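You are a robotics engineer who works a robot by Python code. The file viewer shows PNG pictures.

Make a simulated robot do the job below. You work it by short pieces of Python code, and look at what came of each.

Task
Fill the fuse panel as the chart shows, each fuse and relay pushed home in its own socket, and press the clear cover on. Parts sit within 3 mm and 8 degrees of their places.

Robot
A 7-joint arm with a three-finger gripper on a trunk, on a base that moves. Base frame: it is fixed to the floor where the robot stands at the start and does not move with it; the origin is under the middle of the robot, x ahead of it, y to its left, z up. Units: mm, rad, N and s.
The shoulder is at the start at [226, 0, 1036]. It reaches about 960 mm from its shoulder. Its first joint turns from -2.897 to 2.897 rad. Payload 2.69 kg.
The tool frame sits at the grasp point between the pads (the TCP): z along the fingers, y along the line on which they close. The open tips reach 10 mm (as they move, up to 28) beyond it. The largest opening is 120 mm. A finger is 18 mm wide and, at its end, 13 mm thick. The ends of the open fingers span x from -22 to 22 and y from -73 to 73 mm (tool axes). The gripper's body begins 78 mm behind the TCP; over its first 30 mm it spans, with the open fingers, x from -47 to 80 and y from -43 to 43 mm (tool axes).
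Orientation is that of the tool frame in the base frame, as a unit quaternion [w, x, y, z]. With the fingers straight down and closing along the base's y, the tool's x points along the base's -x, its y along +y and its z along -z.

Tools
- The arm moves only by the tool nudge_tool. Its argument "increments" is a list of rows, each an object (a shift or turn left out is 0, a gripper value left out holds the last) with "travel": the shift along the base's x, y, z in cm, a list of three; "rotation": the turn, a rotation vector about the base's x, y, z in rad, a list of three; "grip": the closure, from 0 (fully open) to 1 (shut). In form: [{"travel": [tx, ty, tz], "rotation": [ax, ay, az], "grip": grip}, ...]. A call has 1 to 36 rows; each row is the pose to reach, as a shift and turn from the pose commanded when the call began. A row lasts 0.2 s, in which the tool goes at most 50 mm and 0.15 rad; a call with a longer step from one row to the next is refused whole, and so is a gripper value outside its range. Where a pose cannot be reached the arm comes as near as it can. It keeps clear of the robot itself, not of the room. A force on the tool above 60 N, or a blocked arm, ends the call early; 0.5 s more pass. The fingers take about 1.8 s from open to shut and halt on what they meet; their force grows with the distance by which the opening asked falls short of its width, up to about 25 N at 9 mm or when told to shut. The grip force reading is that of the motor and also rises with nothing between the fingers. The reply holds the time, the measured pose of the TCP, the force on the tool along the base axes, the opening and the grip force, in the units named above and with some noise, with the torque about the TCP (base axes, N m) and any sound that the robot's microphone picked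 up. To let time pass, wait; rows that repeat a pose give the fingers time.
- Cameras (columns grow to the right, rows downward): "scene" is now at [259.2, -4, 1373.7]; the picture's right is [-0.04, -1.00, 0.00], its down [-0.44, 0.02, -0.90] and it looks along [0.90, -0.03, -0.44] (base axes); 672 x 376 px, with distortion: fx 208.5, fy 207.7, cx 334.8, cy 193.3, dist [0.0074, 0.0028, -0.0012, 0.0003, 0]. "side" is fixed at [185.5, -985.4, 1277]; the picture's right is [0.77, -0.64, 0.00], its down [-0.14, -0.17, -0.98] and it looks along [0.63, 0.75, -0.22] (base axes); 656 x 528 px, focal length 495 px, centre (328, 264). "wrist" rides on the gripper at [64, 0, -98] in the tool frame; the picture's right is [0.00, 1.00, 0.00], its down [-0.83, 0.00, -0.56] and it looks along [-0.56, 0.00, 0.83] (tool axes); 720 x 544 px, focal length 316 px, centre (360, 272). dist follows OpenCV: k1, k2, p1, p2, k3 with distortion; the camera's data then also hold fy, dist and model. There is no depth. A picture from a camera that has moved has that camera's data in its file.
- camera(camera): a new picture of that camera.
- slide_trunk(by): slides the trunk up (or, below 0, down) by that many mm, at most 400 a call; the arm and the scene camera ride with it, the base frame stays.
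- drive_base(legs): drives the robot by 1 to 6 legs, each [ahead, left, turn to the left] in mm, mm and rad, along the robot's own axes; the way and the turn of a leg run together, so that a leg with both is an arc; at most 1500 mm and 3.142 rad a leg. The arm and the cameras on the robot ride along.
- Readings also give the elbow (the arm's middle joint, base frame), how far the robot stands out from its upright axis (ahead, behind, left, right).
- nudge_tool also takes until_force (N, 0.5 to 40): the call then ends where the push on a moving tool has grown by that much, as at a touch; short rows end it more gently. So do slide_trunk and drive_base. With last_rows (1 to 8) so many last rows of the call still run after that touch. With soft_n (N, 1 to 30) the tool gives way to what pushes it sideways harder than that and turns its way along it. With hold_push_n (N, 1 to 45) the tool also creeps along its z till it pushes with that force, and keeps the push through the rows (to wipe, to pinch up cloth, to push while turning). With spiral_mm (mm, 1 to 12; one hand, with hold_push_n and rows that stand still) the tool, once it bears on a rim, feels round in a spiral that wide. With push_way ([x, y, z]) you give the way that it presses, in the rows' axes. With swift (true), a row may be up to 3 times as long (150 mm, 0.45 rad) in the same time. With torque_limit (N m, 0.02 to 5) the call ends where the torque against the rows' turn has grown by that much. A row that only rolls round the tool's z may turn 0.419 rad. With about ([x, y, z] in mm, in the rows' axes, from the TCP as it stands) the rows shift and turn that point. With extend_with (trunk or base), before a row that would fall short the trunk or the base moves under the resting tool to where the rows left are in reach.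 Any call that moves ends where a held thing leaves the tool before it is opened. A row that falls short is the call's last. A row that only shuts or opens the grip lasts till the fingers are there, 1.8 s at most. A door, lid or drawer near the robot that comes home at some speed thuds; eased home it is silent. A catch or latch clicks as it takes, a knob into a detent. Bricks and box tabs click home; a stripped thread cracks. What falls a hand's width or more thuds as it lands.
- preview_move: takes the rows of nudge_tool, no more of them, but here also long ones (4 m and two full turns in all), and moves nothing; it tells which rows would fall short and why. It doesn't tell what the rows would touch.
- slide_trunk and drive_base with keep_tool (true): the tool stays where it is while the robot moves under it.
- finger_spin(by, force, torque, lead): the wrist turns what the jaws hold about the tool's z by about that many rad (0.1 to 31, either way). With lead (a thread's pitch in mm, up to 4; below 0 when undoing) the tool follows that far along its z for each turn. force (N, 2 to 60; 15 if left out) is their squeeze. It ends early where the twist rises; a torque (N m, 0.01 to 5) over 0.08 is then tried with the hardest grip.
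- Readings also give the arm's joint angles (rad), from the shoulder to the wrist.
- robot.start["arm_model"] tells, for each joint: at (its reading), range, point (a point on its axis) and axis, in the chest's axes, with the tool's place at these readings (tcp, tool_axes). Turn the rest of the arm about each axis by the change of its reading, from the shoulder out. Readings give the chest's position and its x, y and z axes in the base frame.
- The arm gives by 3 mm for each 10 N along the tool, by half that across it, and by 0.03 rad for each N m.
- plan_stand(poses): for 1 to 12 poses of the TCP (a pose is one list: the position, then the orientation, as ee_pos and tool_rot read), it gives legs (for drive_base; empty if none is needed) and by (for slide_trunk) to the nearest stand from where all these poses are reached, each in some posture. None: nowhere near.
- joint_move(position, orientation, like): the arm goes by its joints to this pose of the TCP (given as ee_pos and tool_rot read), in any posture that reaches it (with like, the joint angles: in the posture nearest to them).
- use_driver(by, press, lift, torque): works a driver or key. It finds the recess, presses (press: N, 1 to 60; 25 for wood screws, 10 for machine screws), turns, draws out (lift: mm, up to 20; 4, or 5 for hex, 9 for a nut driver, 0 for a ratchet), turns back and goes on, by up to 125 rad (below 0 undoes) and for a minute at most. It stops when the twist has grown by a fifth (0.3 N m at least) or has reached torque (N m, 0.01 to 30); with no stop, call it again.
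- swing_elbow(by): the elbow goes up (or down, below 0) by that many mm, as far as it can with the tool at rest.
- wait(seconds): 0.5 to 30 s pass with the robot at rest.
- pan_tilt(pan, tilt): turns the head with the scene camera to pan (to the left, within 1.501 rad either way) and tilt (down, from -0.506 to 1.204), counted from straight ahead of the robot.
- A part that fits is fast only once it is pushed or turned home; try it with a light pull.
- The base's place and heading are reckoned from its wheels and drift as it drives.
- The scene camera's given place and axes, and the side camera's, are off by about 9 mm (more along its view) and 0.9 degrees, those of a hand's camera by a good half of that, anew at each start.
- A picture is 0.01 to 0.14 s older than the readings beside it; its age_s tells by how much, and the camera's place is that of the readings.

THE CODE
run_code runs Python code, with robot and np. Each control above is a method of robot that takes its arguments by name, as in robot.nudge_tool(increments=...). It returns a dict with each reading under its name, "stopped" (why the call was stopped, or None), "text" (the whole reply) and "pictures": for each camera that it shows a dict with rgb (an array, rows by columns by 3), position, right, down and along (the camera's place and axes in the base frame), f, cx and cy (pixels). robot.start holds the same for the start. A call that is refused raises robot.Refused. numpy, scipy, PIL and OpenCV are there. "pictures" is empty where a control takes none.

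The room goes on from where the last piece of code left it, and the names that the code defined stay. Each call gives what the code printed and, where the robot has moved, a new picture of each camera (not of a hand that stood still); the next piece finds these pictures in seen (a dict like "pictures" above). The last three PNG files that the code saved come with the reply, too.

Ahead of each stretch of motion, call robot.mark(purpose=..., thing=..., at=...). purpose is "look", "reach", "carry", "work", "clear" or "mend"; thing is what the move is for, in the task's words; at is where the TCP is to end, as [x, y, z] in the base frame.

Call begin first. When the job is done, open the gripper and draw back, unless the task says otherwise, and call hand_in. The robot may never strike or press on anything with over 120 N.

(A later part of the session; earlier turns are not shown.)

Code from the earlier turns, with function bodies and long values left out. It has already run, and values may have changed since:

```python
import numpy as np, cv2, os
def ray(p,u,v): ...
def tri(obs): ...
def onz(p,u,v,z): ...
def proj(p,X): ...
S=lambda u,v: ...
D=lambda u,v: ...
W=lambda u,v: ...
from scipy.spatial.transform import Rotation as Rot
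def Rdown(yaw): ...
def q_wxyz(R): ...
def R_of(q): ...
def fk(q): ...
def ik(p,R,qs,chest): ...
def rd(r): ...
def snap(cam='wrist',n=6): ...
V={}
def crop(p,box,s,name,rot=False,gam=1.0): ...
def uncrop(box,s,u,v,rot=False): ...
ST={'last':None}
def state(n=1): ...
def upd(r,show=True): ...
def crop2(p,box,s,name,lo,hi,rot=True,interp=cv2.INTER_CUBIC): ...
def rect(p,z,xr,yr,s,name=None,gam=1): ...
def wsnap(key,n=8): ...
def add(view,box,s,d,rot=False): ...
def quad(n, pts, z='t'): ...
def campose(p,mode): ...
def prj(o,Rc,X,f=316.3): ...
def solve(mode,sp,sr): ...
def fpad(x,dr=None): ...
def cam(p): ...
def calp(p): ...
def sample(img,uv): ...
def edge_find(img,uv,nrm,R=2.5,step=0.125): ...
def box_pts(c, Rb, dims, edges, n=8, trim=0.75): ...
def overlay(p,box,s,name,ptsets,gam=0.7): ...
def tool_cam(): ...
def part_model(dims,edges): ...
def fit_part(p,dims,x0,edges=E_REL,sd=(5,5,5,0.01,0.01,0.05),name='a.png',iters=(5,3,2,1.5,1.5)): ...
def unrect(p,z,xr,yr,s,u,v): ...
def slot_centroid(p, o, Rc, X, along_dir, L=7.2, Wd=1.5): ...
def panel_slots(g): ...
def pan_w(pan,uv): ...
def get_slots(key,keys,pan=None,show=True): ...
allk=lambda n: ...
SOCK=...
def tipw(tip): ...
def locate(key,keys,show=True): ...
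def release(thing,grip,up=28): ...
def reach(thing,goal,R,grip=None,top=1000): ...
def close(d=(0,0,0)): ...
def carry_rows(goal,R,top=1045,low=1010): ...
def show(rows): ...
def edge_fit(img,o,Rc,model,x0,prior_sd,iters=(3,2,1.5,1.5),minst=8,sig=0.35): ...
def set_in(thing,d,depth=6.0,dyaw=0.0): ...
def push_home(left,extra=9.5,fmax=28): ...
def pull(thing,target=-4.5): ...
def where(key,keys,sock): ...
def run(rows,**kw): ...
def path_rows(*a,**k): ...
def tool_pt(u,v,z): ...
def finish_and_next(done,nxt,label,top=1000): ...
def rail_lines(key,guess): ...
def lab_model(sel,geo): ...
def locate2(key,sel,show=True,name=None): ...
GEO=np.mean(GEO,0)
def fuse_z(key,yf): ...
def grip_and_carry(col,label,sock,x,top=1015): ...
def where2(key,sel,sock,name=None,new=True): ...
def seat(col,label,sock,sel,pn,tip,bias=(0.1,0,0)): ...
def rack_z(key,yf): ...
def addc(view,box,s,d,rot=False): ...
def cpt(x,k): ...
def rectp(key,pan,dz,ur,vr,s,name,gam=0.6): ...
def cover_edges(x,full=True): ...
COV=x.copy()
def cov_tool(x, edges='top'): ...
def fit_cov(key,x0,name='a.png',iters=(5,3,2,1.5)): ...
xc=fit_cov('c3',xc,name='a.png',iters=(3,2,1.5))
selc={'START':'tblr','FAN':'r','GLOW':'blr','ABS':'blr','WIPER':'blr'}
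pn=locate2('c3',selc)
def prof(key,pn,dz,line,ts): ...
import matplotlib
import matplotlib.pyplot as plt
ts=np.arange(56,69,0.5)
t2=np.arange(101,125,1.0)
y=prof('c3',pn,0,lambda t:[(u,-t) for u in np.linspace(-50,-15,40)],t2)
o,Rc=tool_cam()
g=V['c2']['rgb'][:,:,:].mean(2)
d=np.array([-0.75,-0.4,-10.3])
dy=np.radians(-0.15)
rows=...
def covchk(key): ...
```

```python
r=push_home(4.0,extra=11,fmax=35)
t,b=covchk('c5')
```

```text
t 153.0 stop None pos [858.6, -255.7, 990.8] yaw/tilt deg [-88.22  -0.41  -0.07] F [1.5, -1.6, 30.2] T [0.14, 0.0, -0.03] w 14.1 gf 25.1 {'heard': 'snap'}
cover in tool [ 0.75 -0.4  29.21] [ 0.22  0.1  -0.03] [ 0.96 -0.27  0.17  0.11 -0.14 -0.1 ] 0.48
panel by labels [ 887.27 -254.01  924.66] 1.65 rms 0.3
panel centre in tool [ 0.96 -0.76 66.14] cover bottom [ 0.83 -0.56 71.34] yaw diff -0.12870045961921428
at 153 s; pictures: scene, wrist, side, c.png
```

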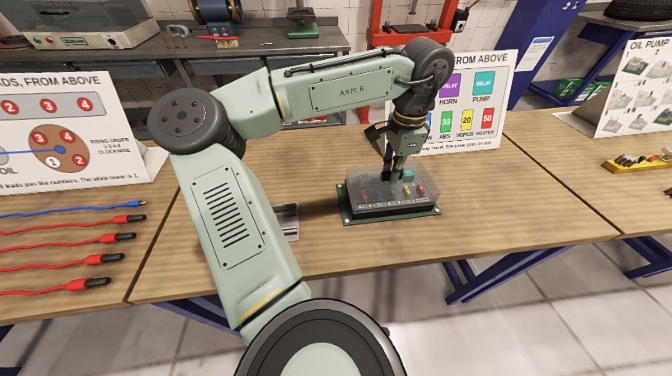

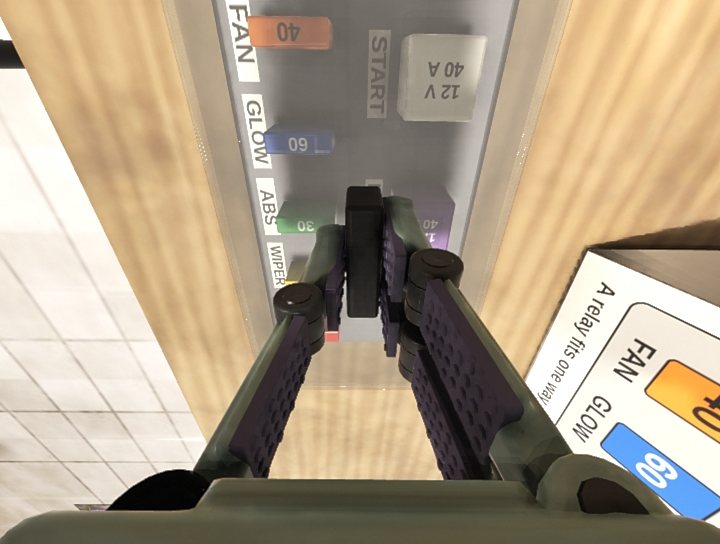

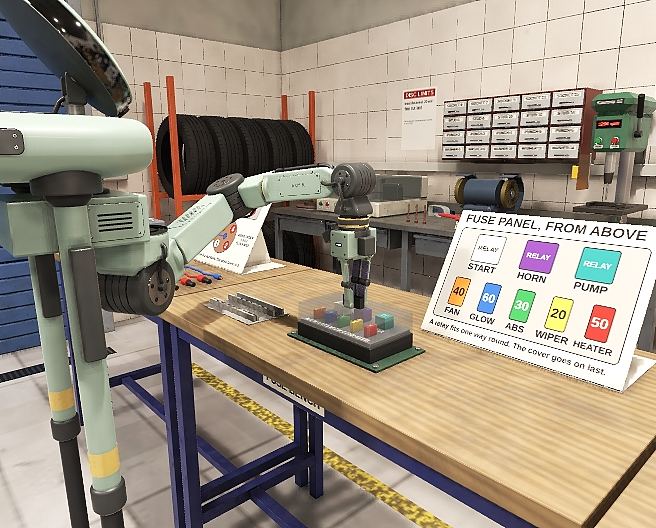

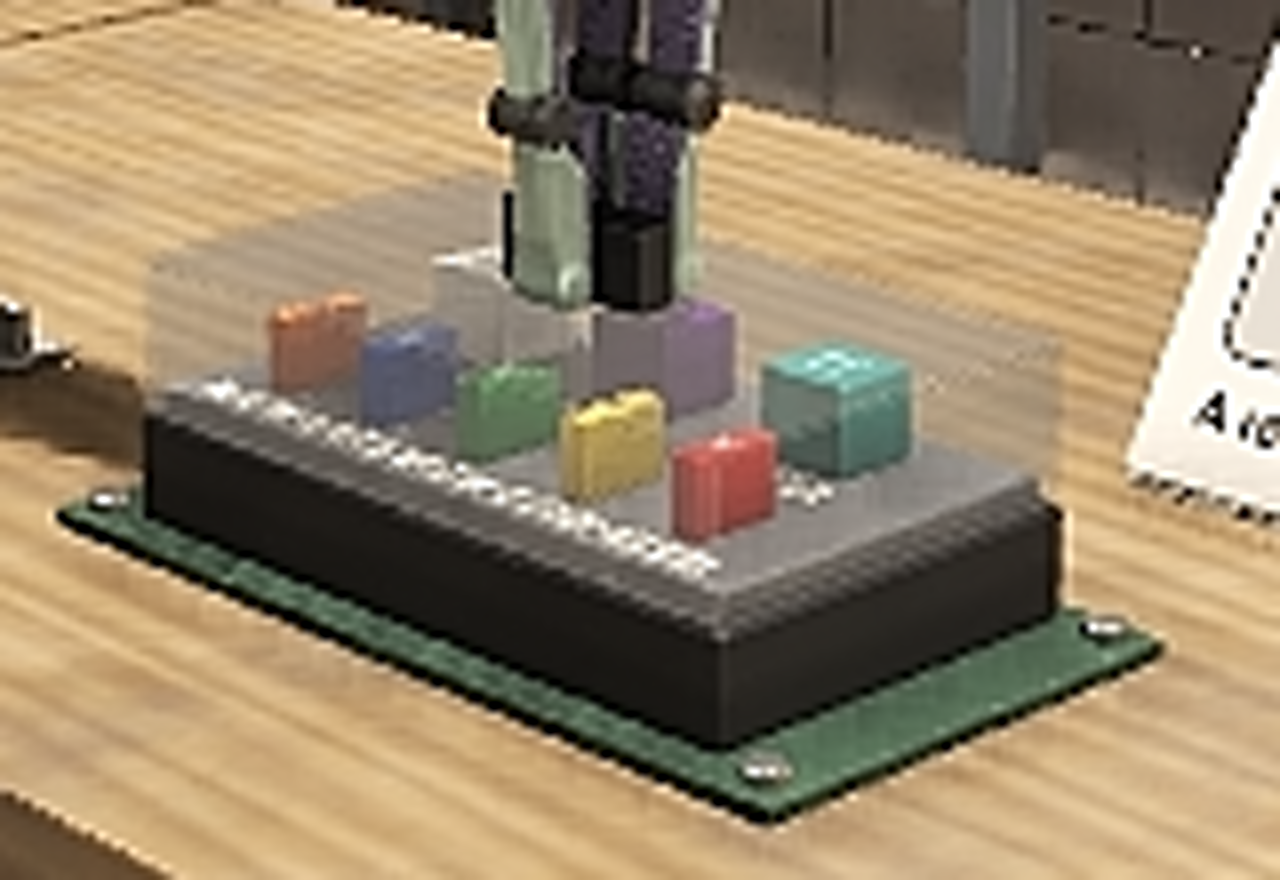

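```python
r=pull("clear cover",target=-4.0)
t,b=covchk('c6')
```

```text
t 153.8 stop None pos [858.7, -255.7, 990.8] yaw/tilt deg [-88.22  -0.32   0.01] F [1.9, -0.8, -6.9] T [-0.04, -0.2, -0.03] w 14.1 gf 25.4 {}
rose by 0.0
cover in tool [ 0.75 -0.37 29.22] [ 0.14  0.11 -0.07] [ 0.92 -0.28  0.33  0.11 -0.16 -0.02] 0.54
panel by labels [ 887.35 -253.89  924.61] 1.68 rms 0.29
panel centre in tool [ 0.97 -0.68 66.19] cover bottom [ 0.83 -0.47 71.36] yaw diff -0.10355098485072478
at 154 s; pictures: scene, wrist, side, c.png
```

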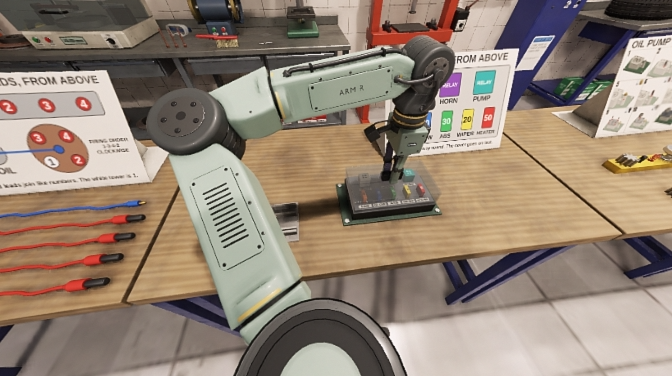

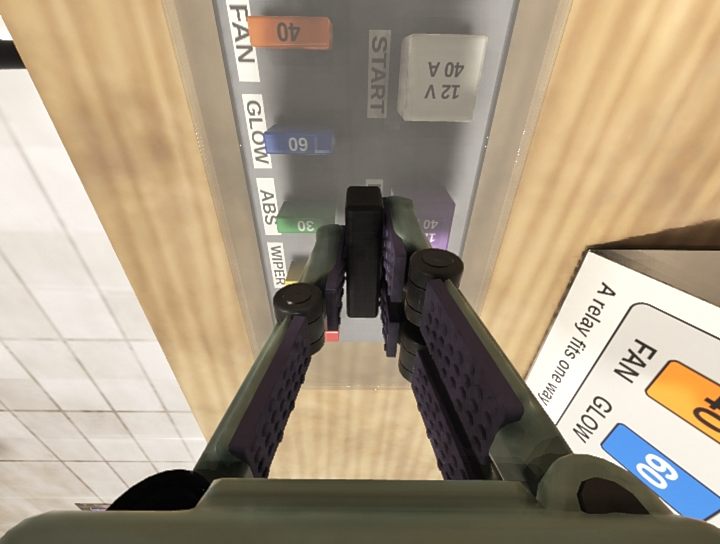

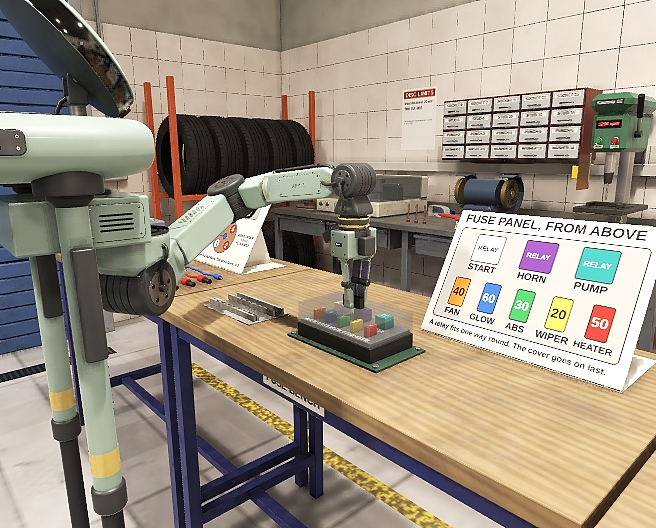

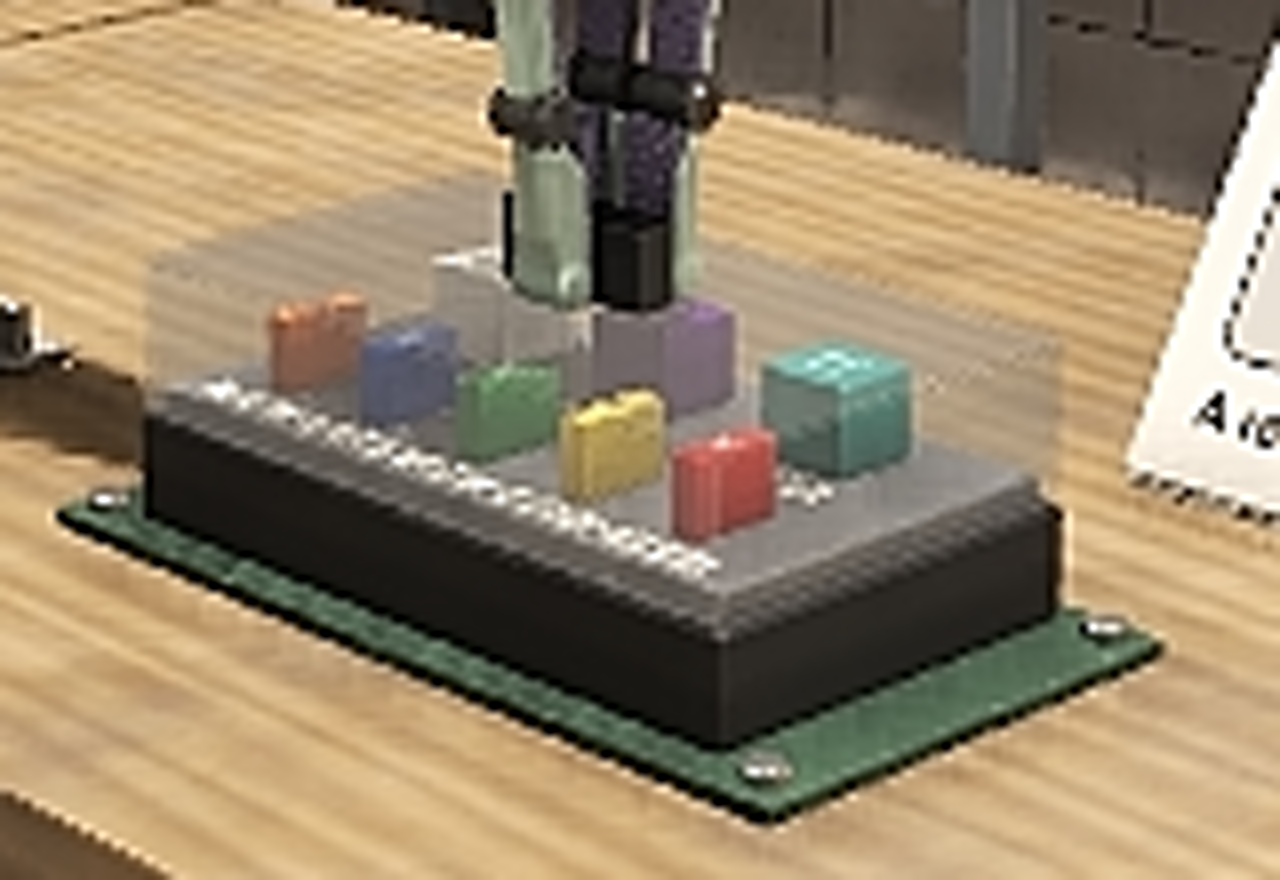

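```python
goal=[845,-190,1110]
robot.mark(purpose="clear",thing="clear cover",at=goal)
ST['grip']=0.74
rows=[{'grip':0.74}]+path_rows([[858.7,-255.7,1070],goal],None,grip=0.0,vmax=22)
r=run(rows)
p=wsnap('end',12)
crop(p,(200,110,530,380),4,'a.png',rot=True)
crop(snap('side',10),(190,260,440,385),5.5,'b.png')
crop(snap('scene',10),(325,150,455,235),9,'c.png')
```

```text
t 157.7 stop None pos [845.1, -189.4, 1108.4] yaw/tilt deg [-88.22  -0.08   0.08] F [-0.2, 0.5, 0.7] T [0.01, 0.0, 0.0] w 119.6 gf 0.1 {}
at 158 s; pictures: scene, wrist, side, a.png, b.png, c.png
```

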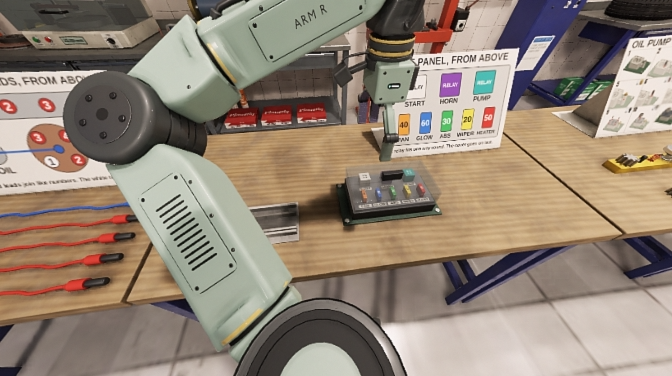

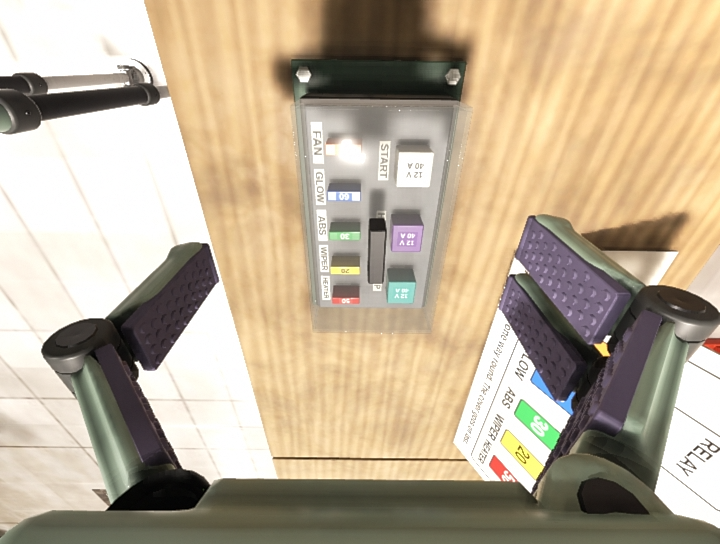

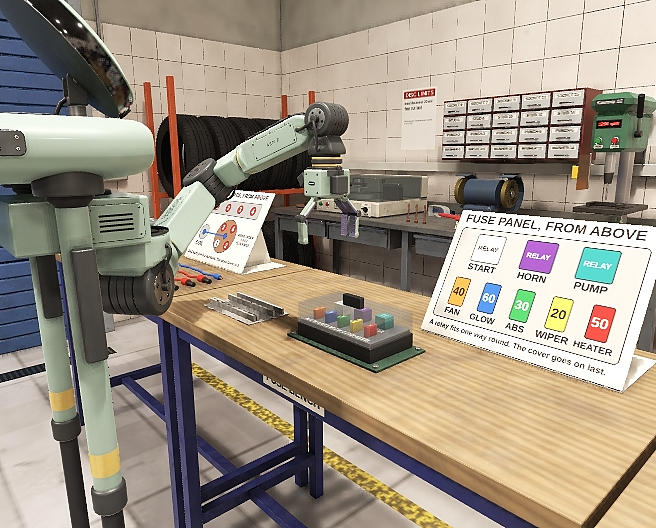

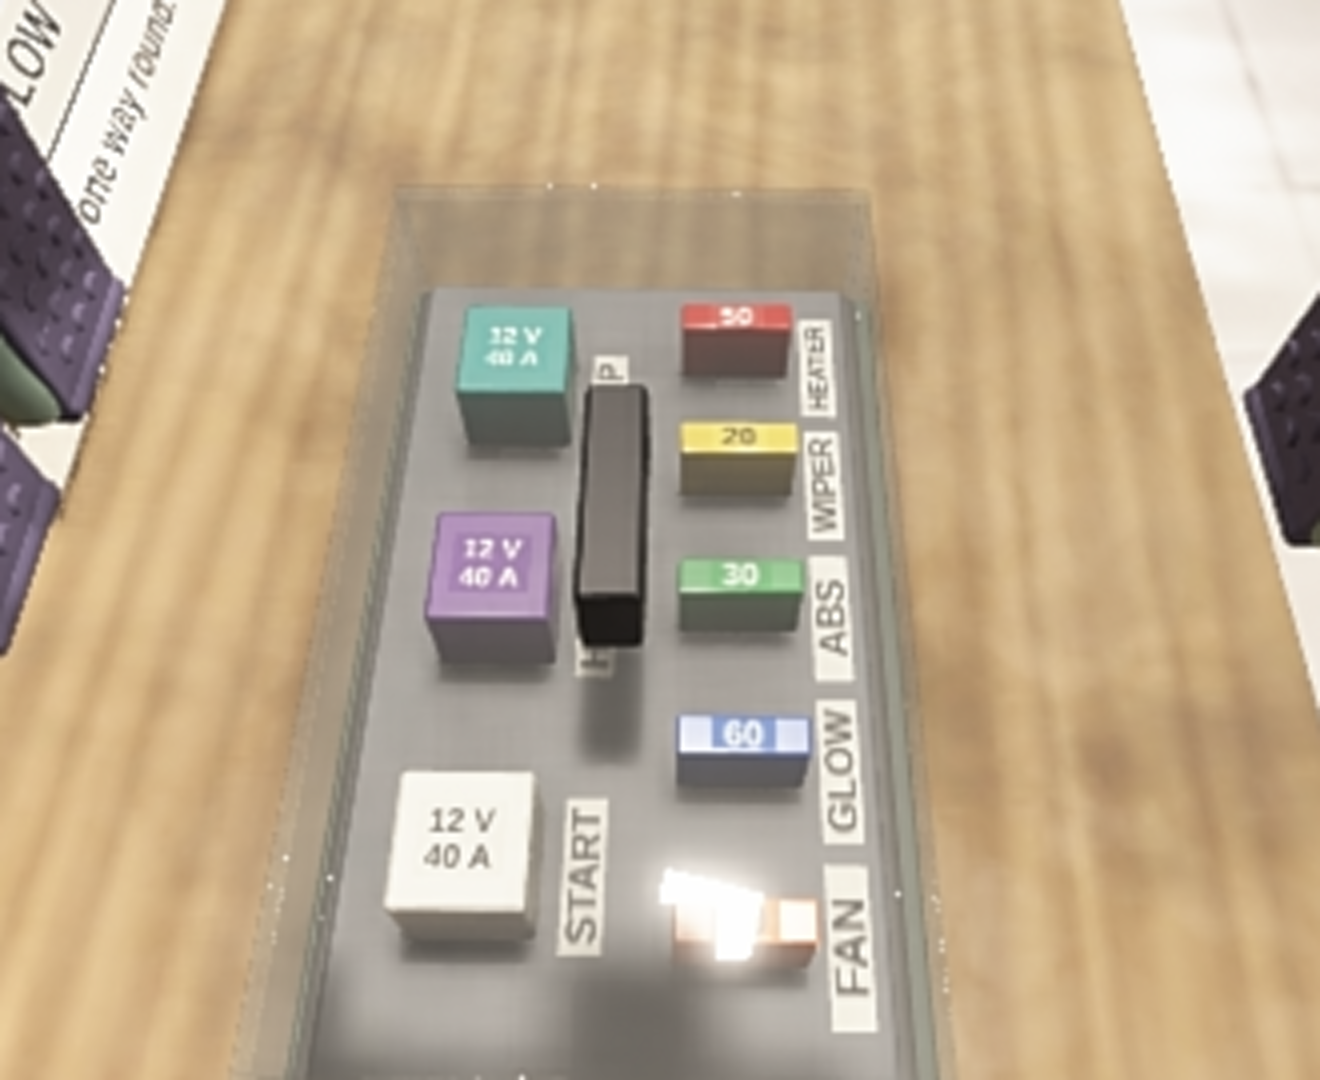

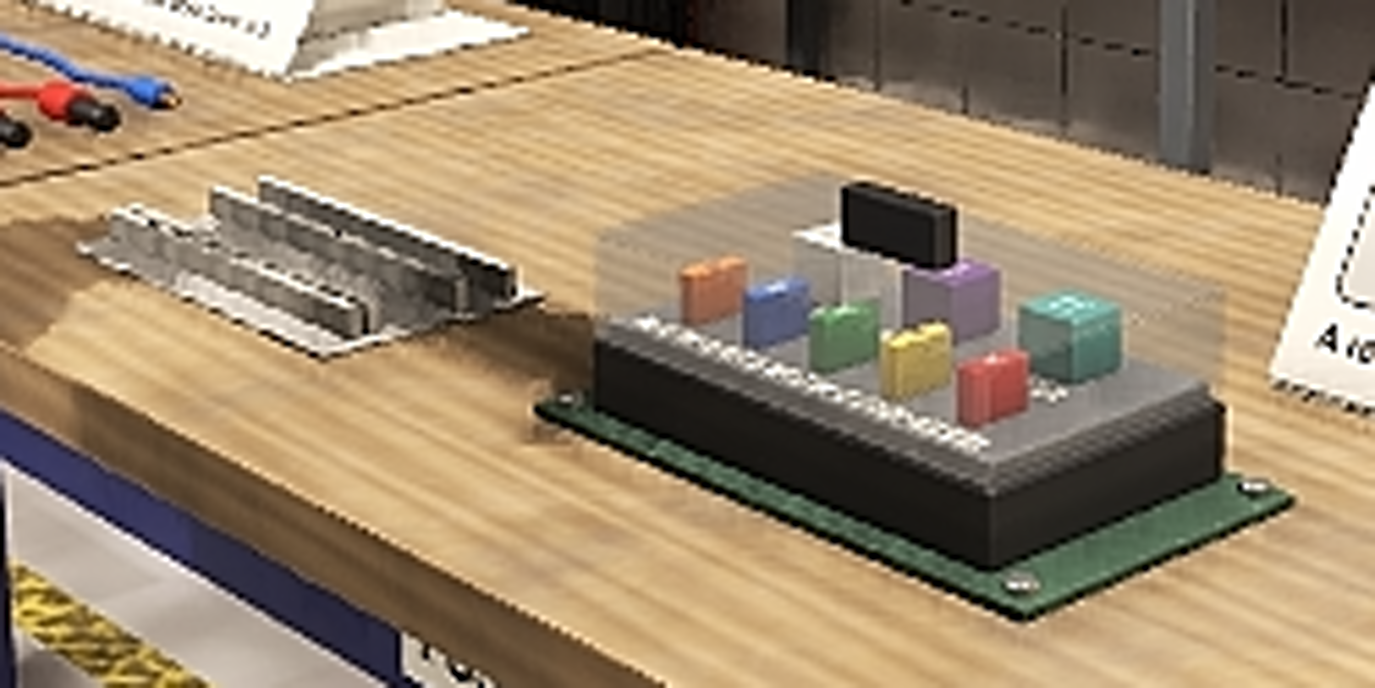

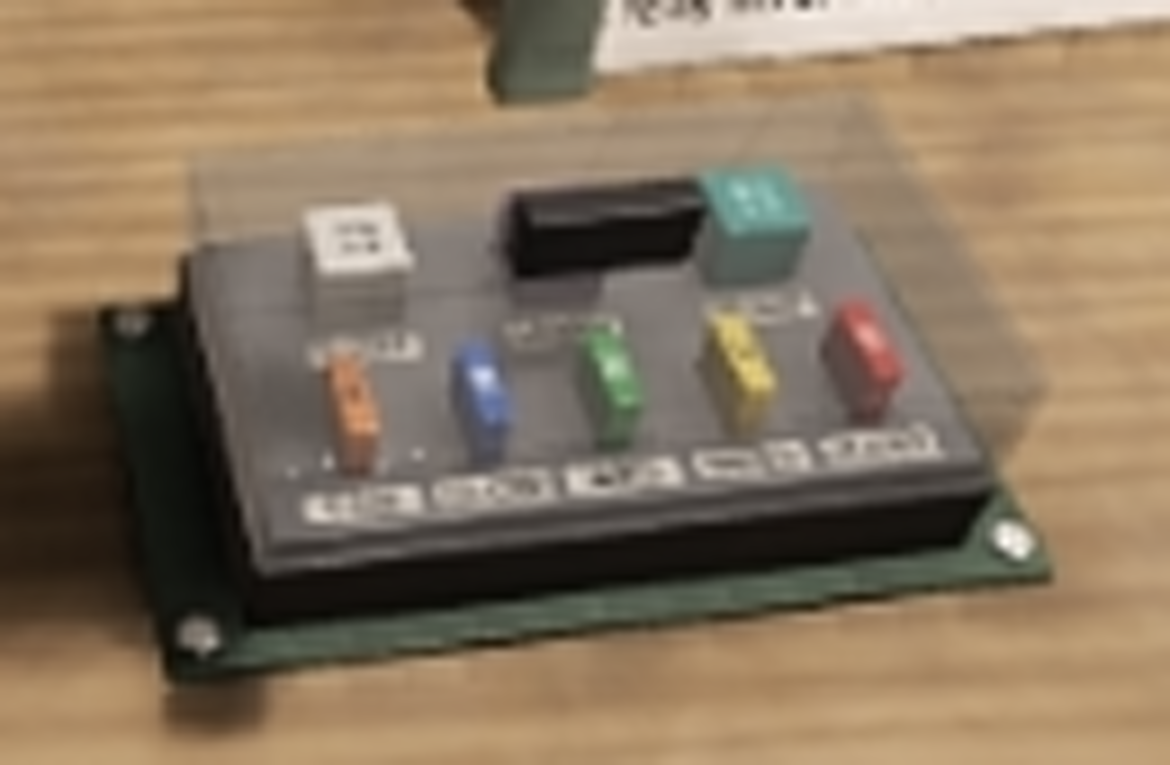

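```python
pn=locate2('end',{'START':'tblr','FAN':'tblr','GLOW':'tblr','ABS':'tblr','WIPER':'tblr','HEATER':'tblr'});o,Rc=cam(V['end']);pts=[]
for n,(u,v) in SOCK.items():
    dims=(27.6,27.6,24.9) if u==0 else (28.6,8.5,21.2)
    def m(x):
        Rb=Rot.from_euler('z',pn[3]+x[3]).as_matrix()
        return box_pts(pan_w(pn,(u+x[0],v+x[1]))+[0,0,x[2]+dims[2]/2],Rb,dims,[(0,-1,1),(0,1,1),(1,-1,1),(1,1,1)]+([(0,1,-1)] if n not in('FAN','START') else []),n=6)
    x,res,ok,tgt=edge_fit(V['end']['rgb'],o,Rc,m,[0,0,0,0],(3,3,1,0.1),iters=(2,1.5,1));pts+=list(prj(o,Rc,m(x)[0]))
    print(n,'off mm',x[:3].round(1),'turn deg',np.degrees(x[3]).round(1))
overlay(V['end'],(290,110,470,330),5,'a.png',[(pts,(255,0,0))],gam=1)
```

```text
panel by labels [ 888.7  -253.35  923.96] 1.72 rms 0.15
START off mm [ 0.3 -0.3 -0.1] turn deg 0.1
HORN off mm [ 1.  -1.1 -1.5] turn deg 0.0
PUMP off mm [-0.1 -1.2 -1.4] turn deg -0.3
FAN off mm [-0.  -0.7 -1.7] turn deg -0.6
GLOW off mm [-0.9  0.4  0.3] turn deg -0.3
ABS off mm [-1.   0.3  0.8] turn deg 1.4
WIPER off mm [-0.6  0.4  0.9] turn deg 0.8
HEATER off mm [0.1 0.7 1.1] turn deg 0.7
at 158 s; pictures: a.png
```

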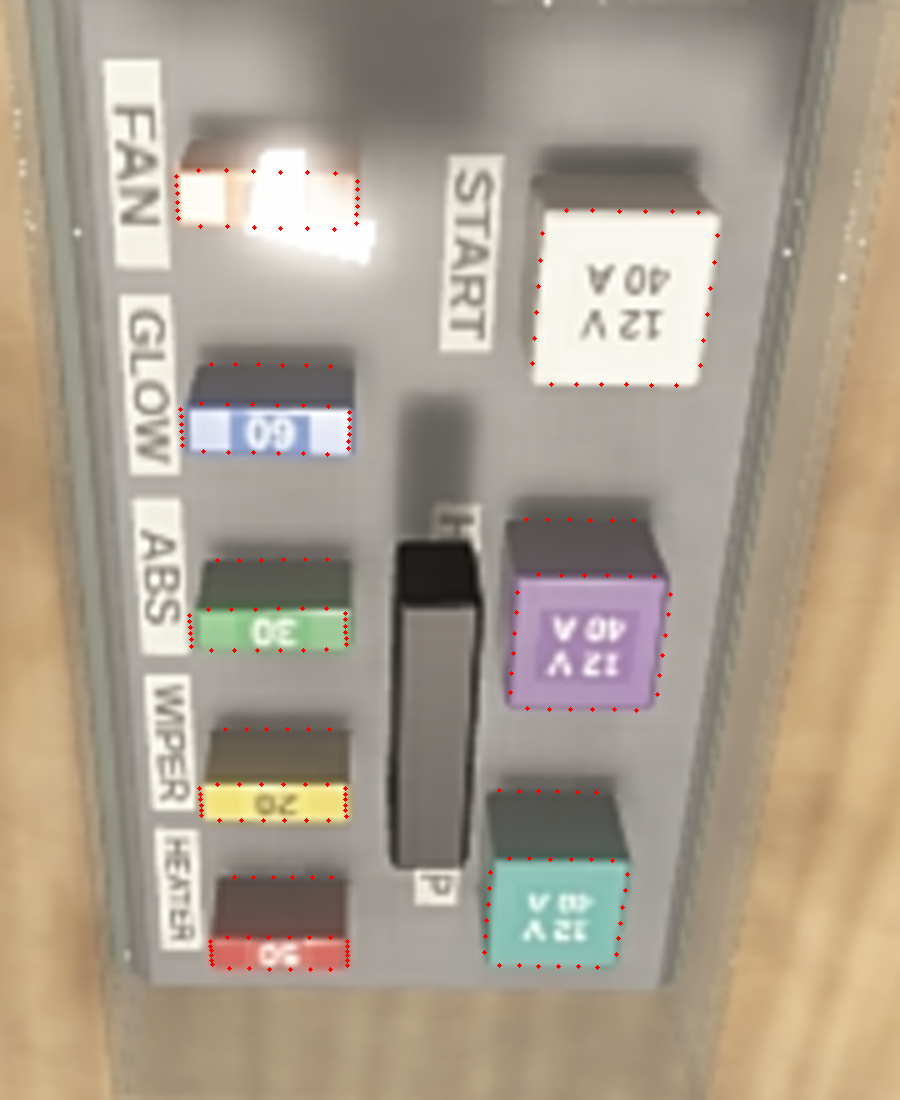

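Request:
hand_in()

```text
Handed in.
```

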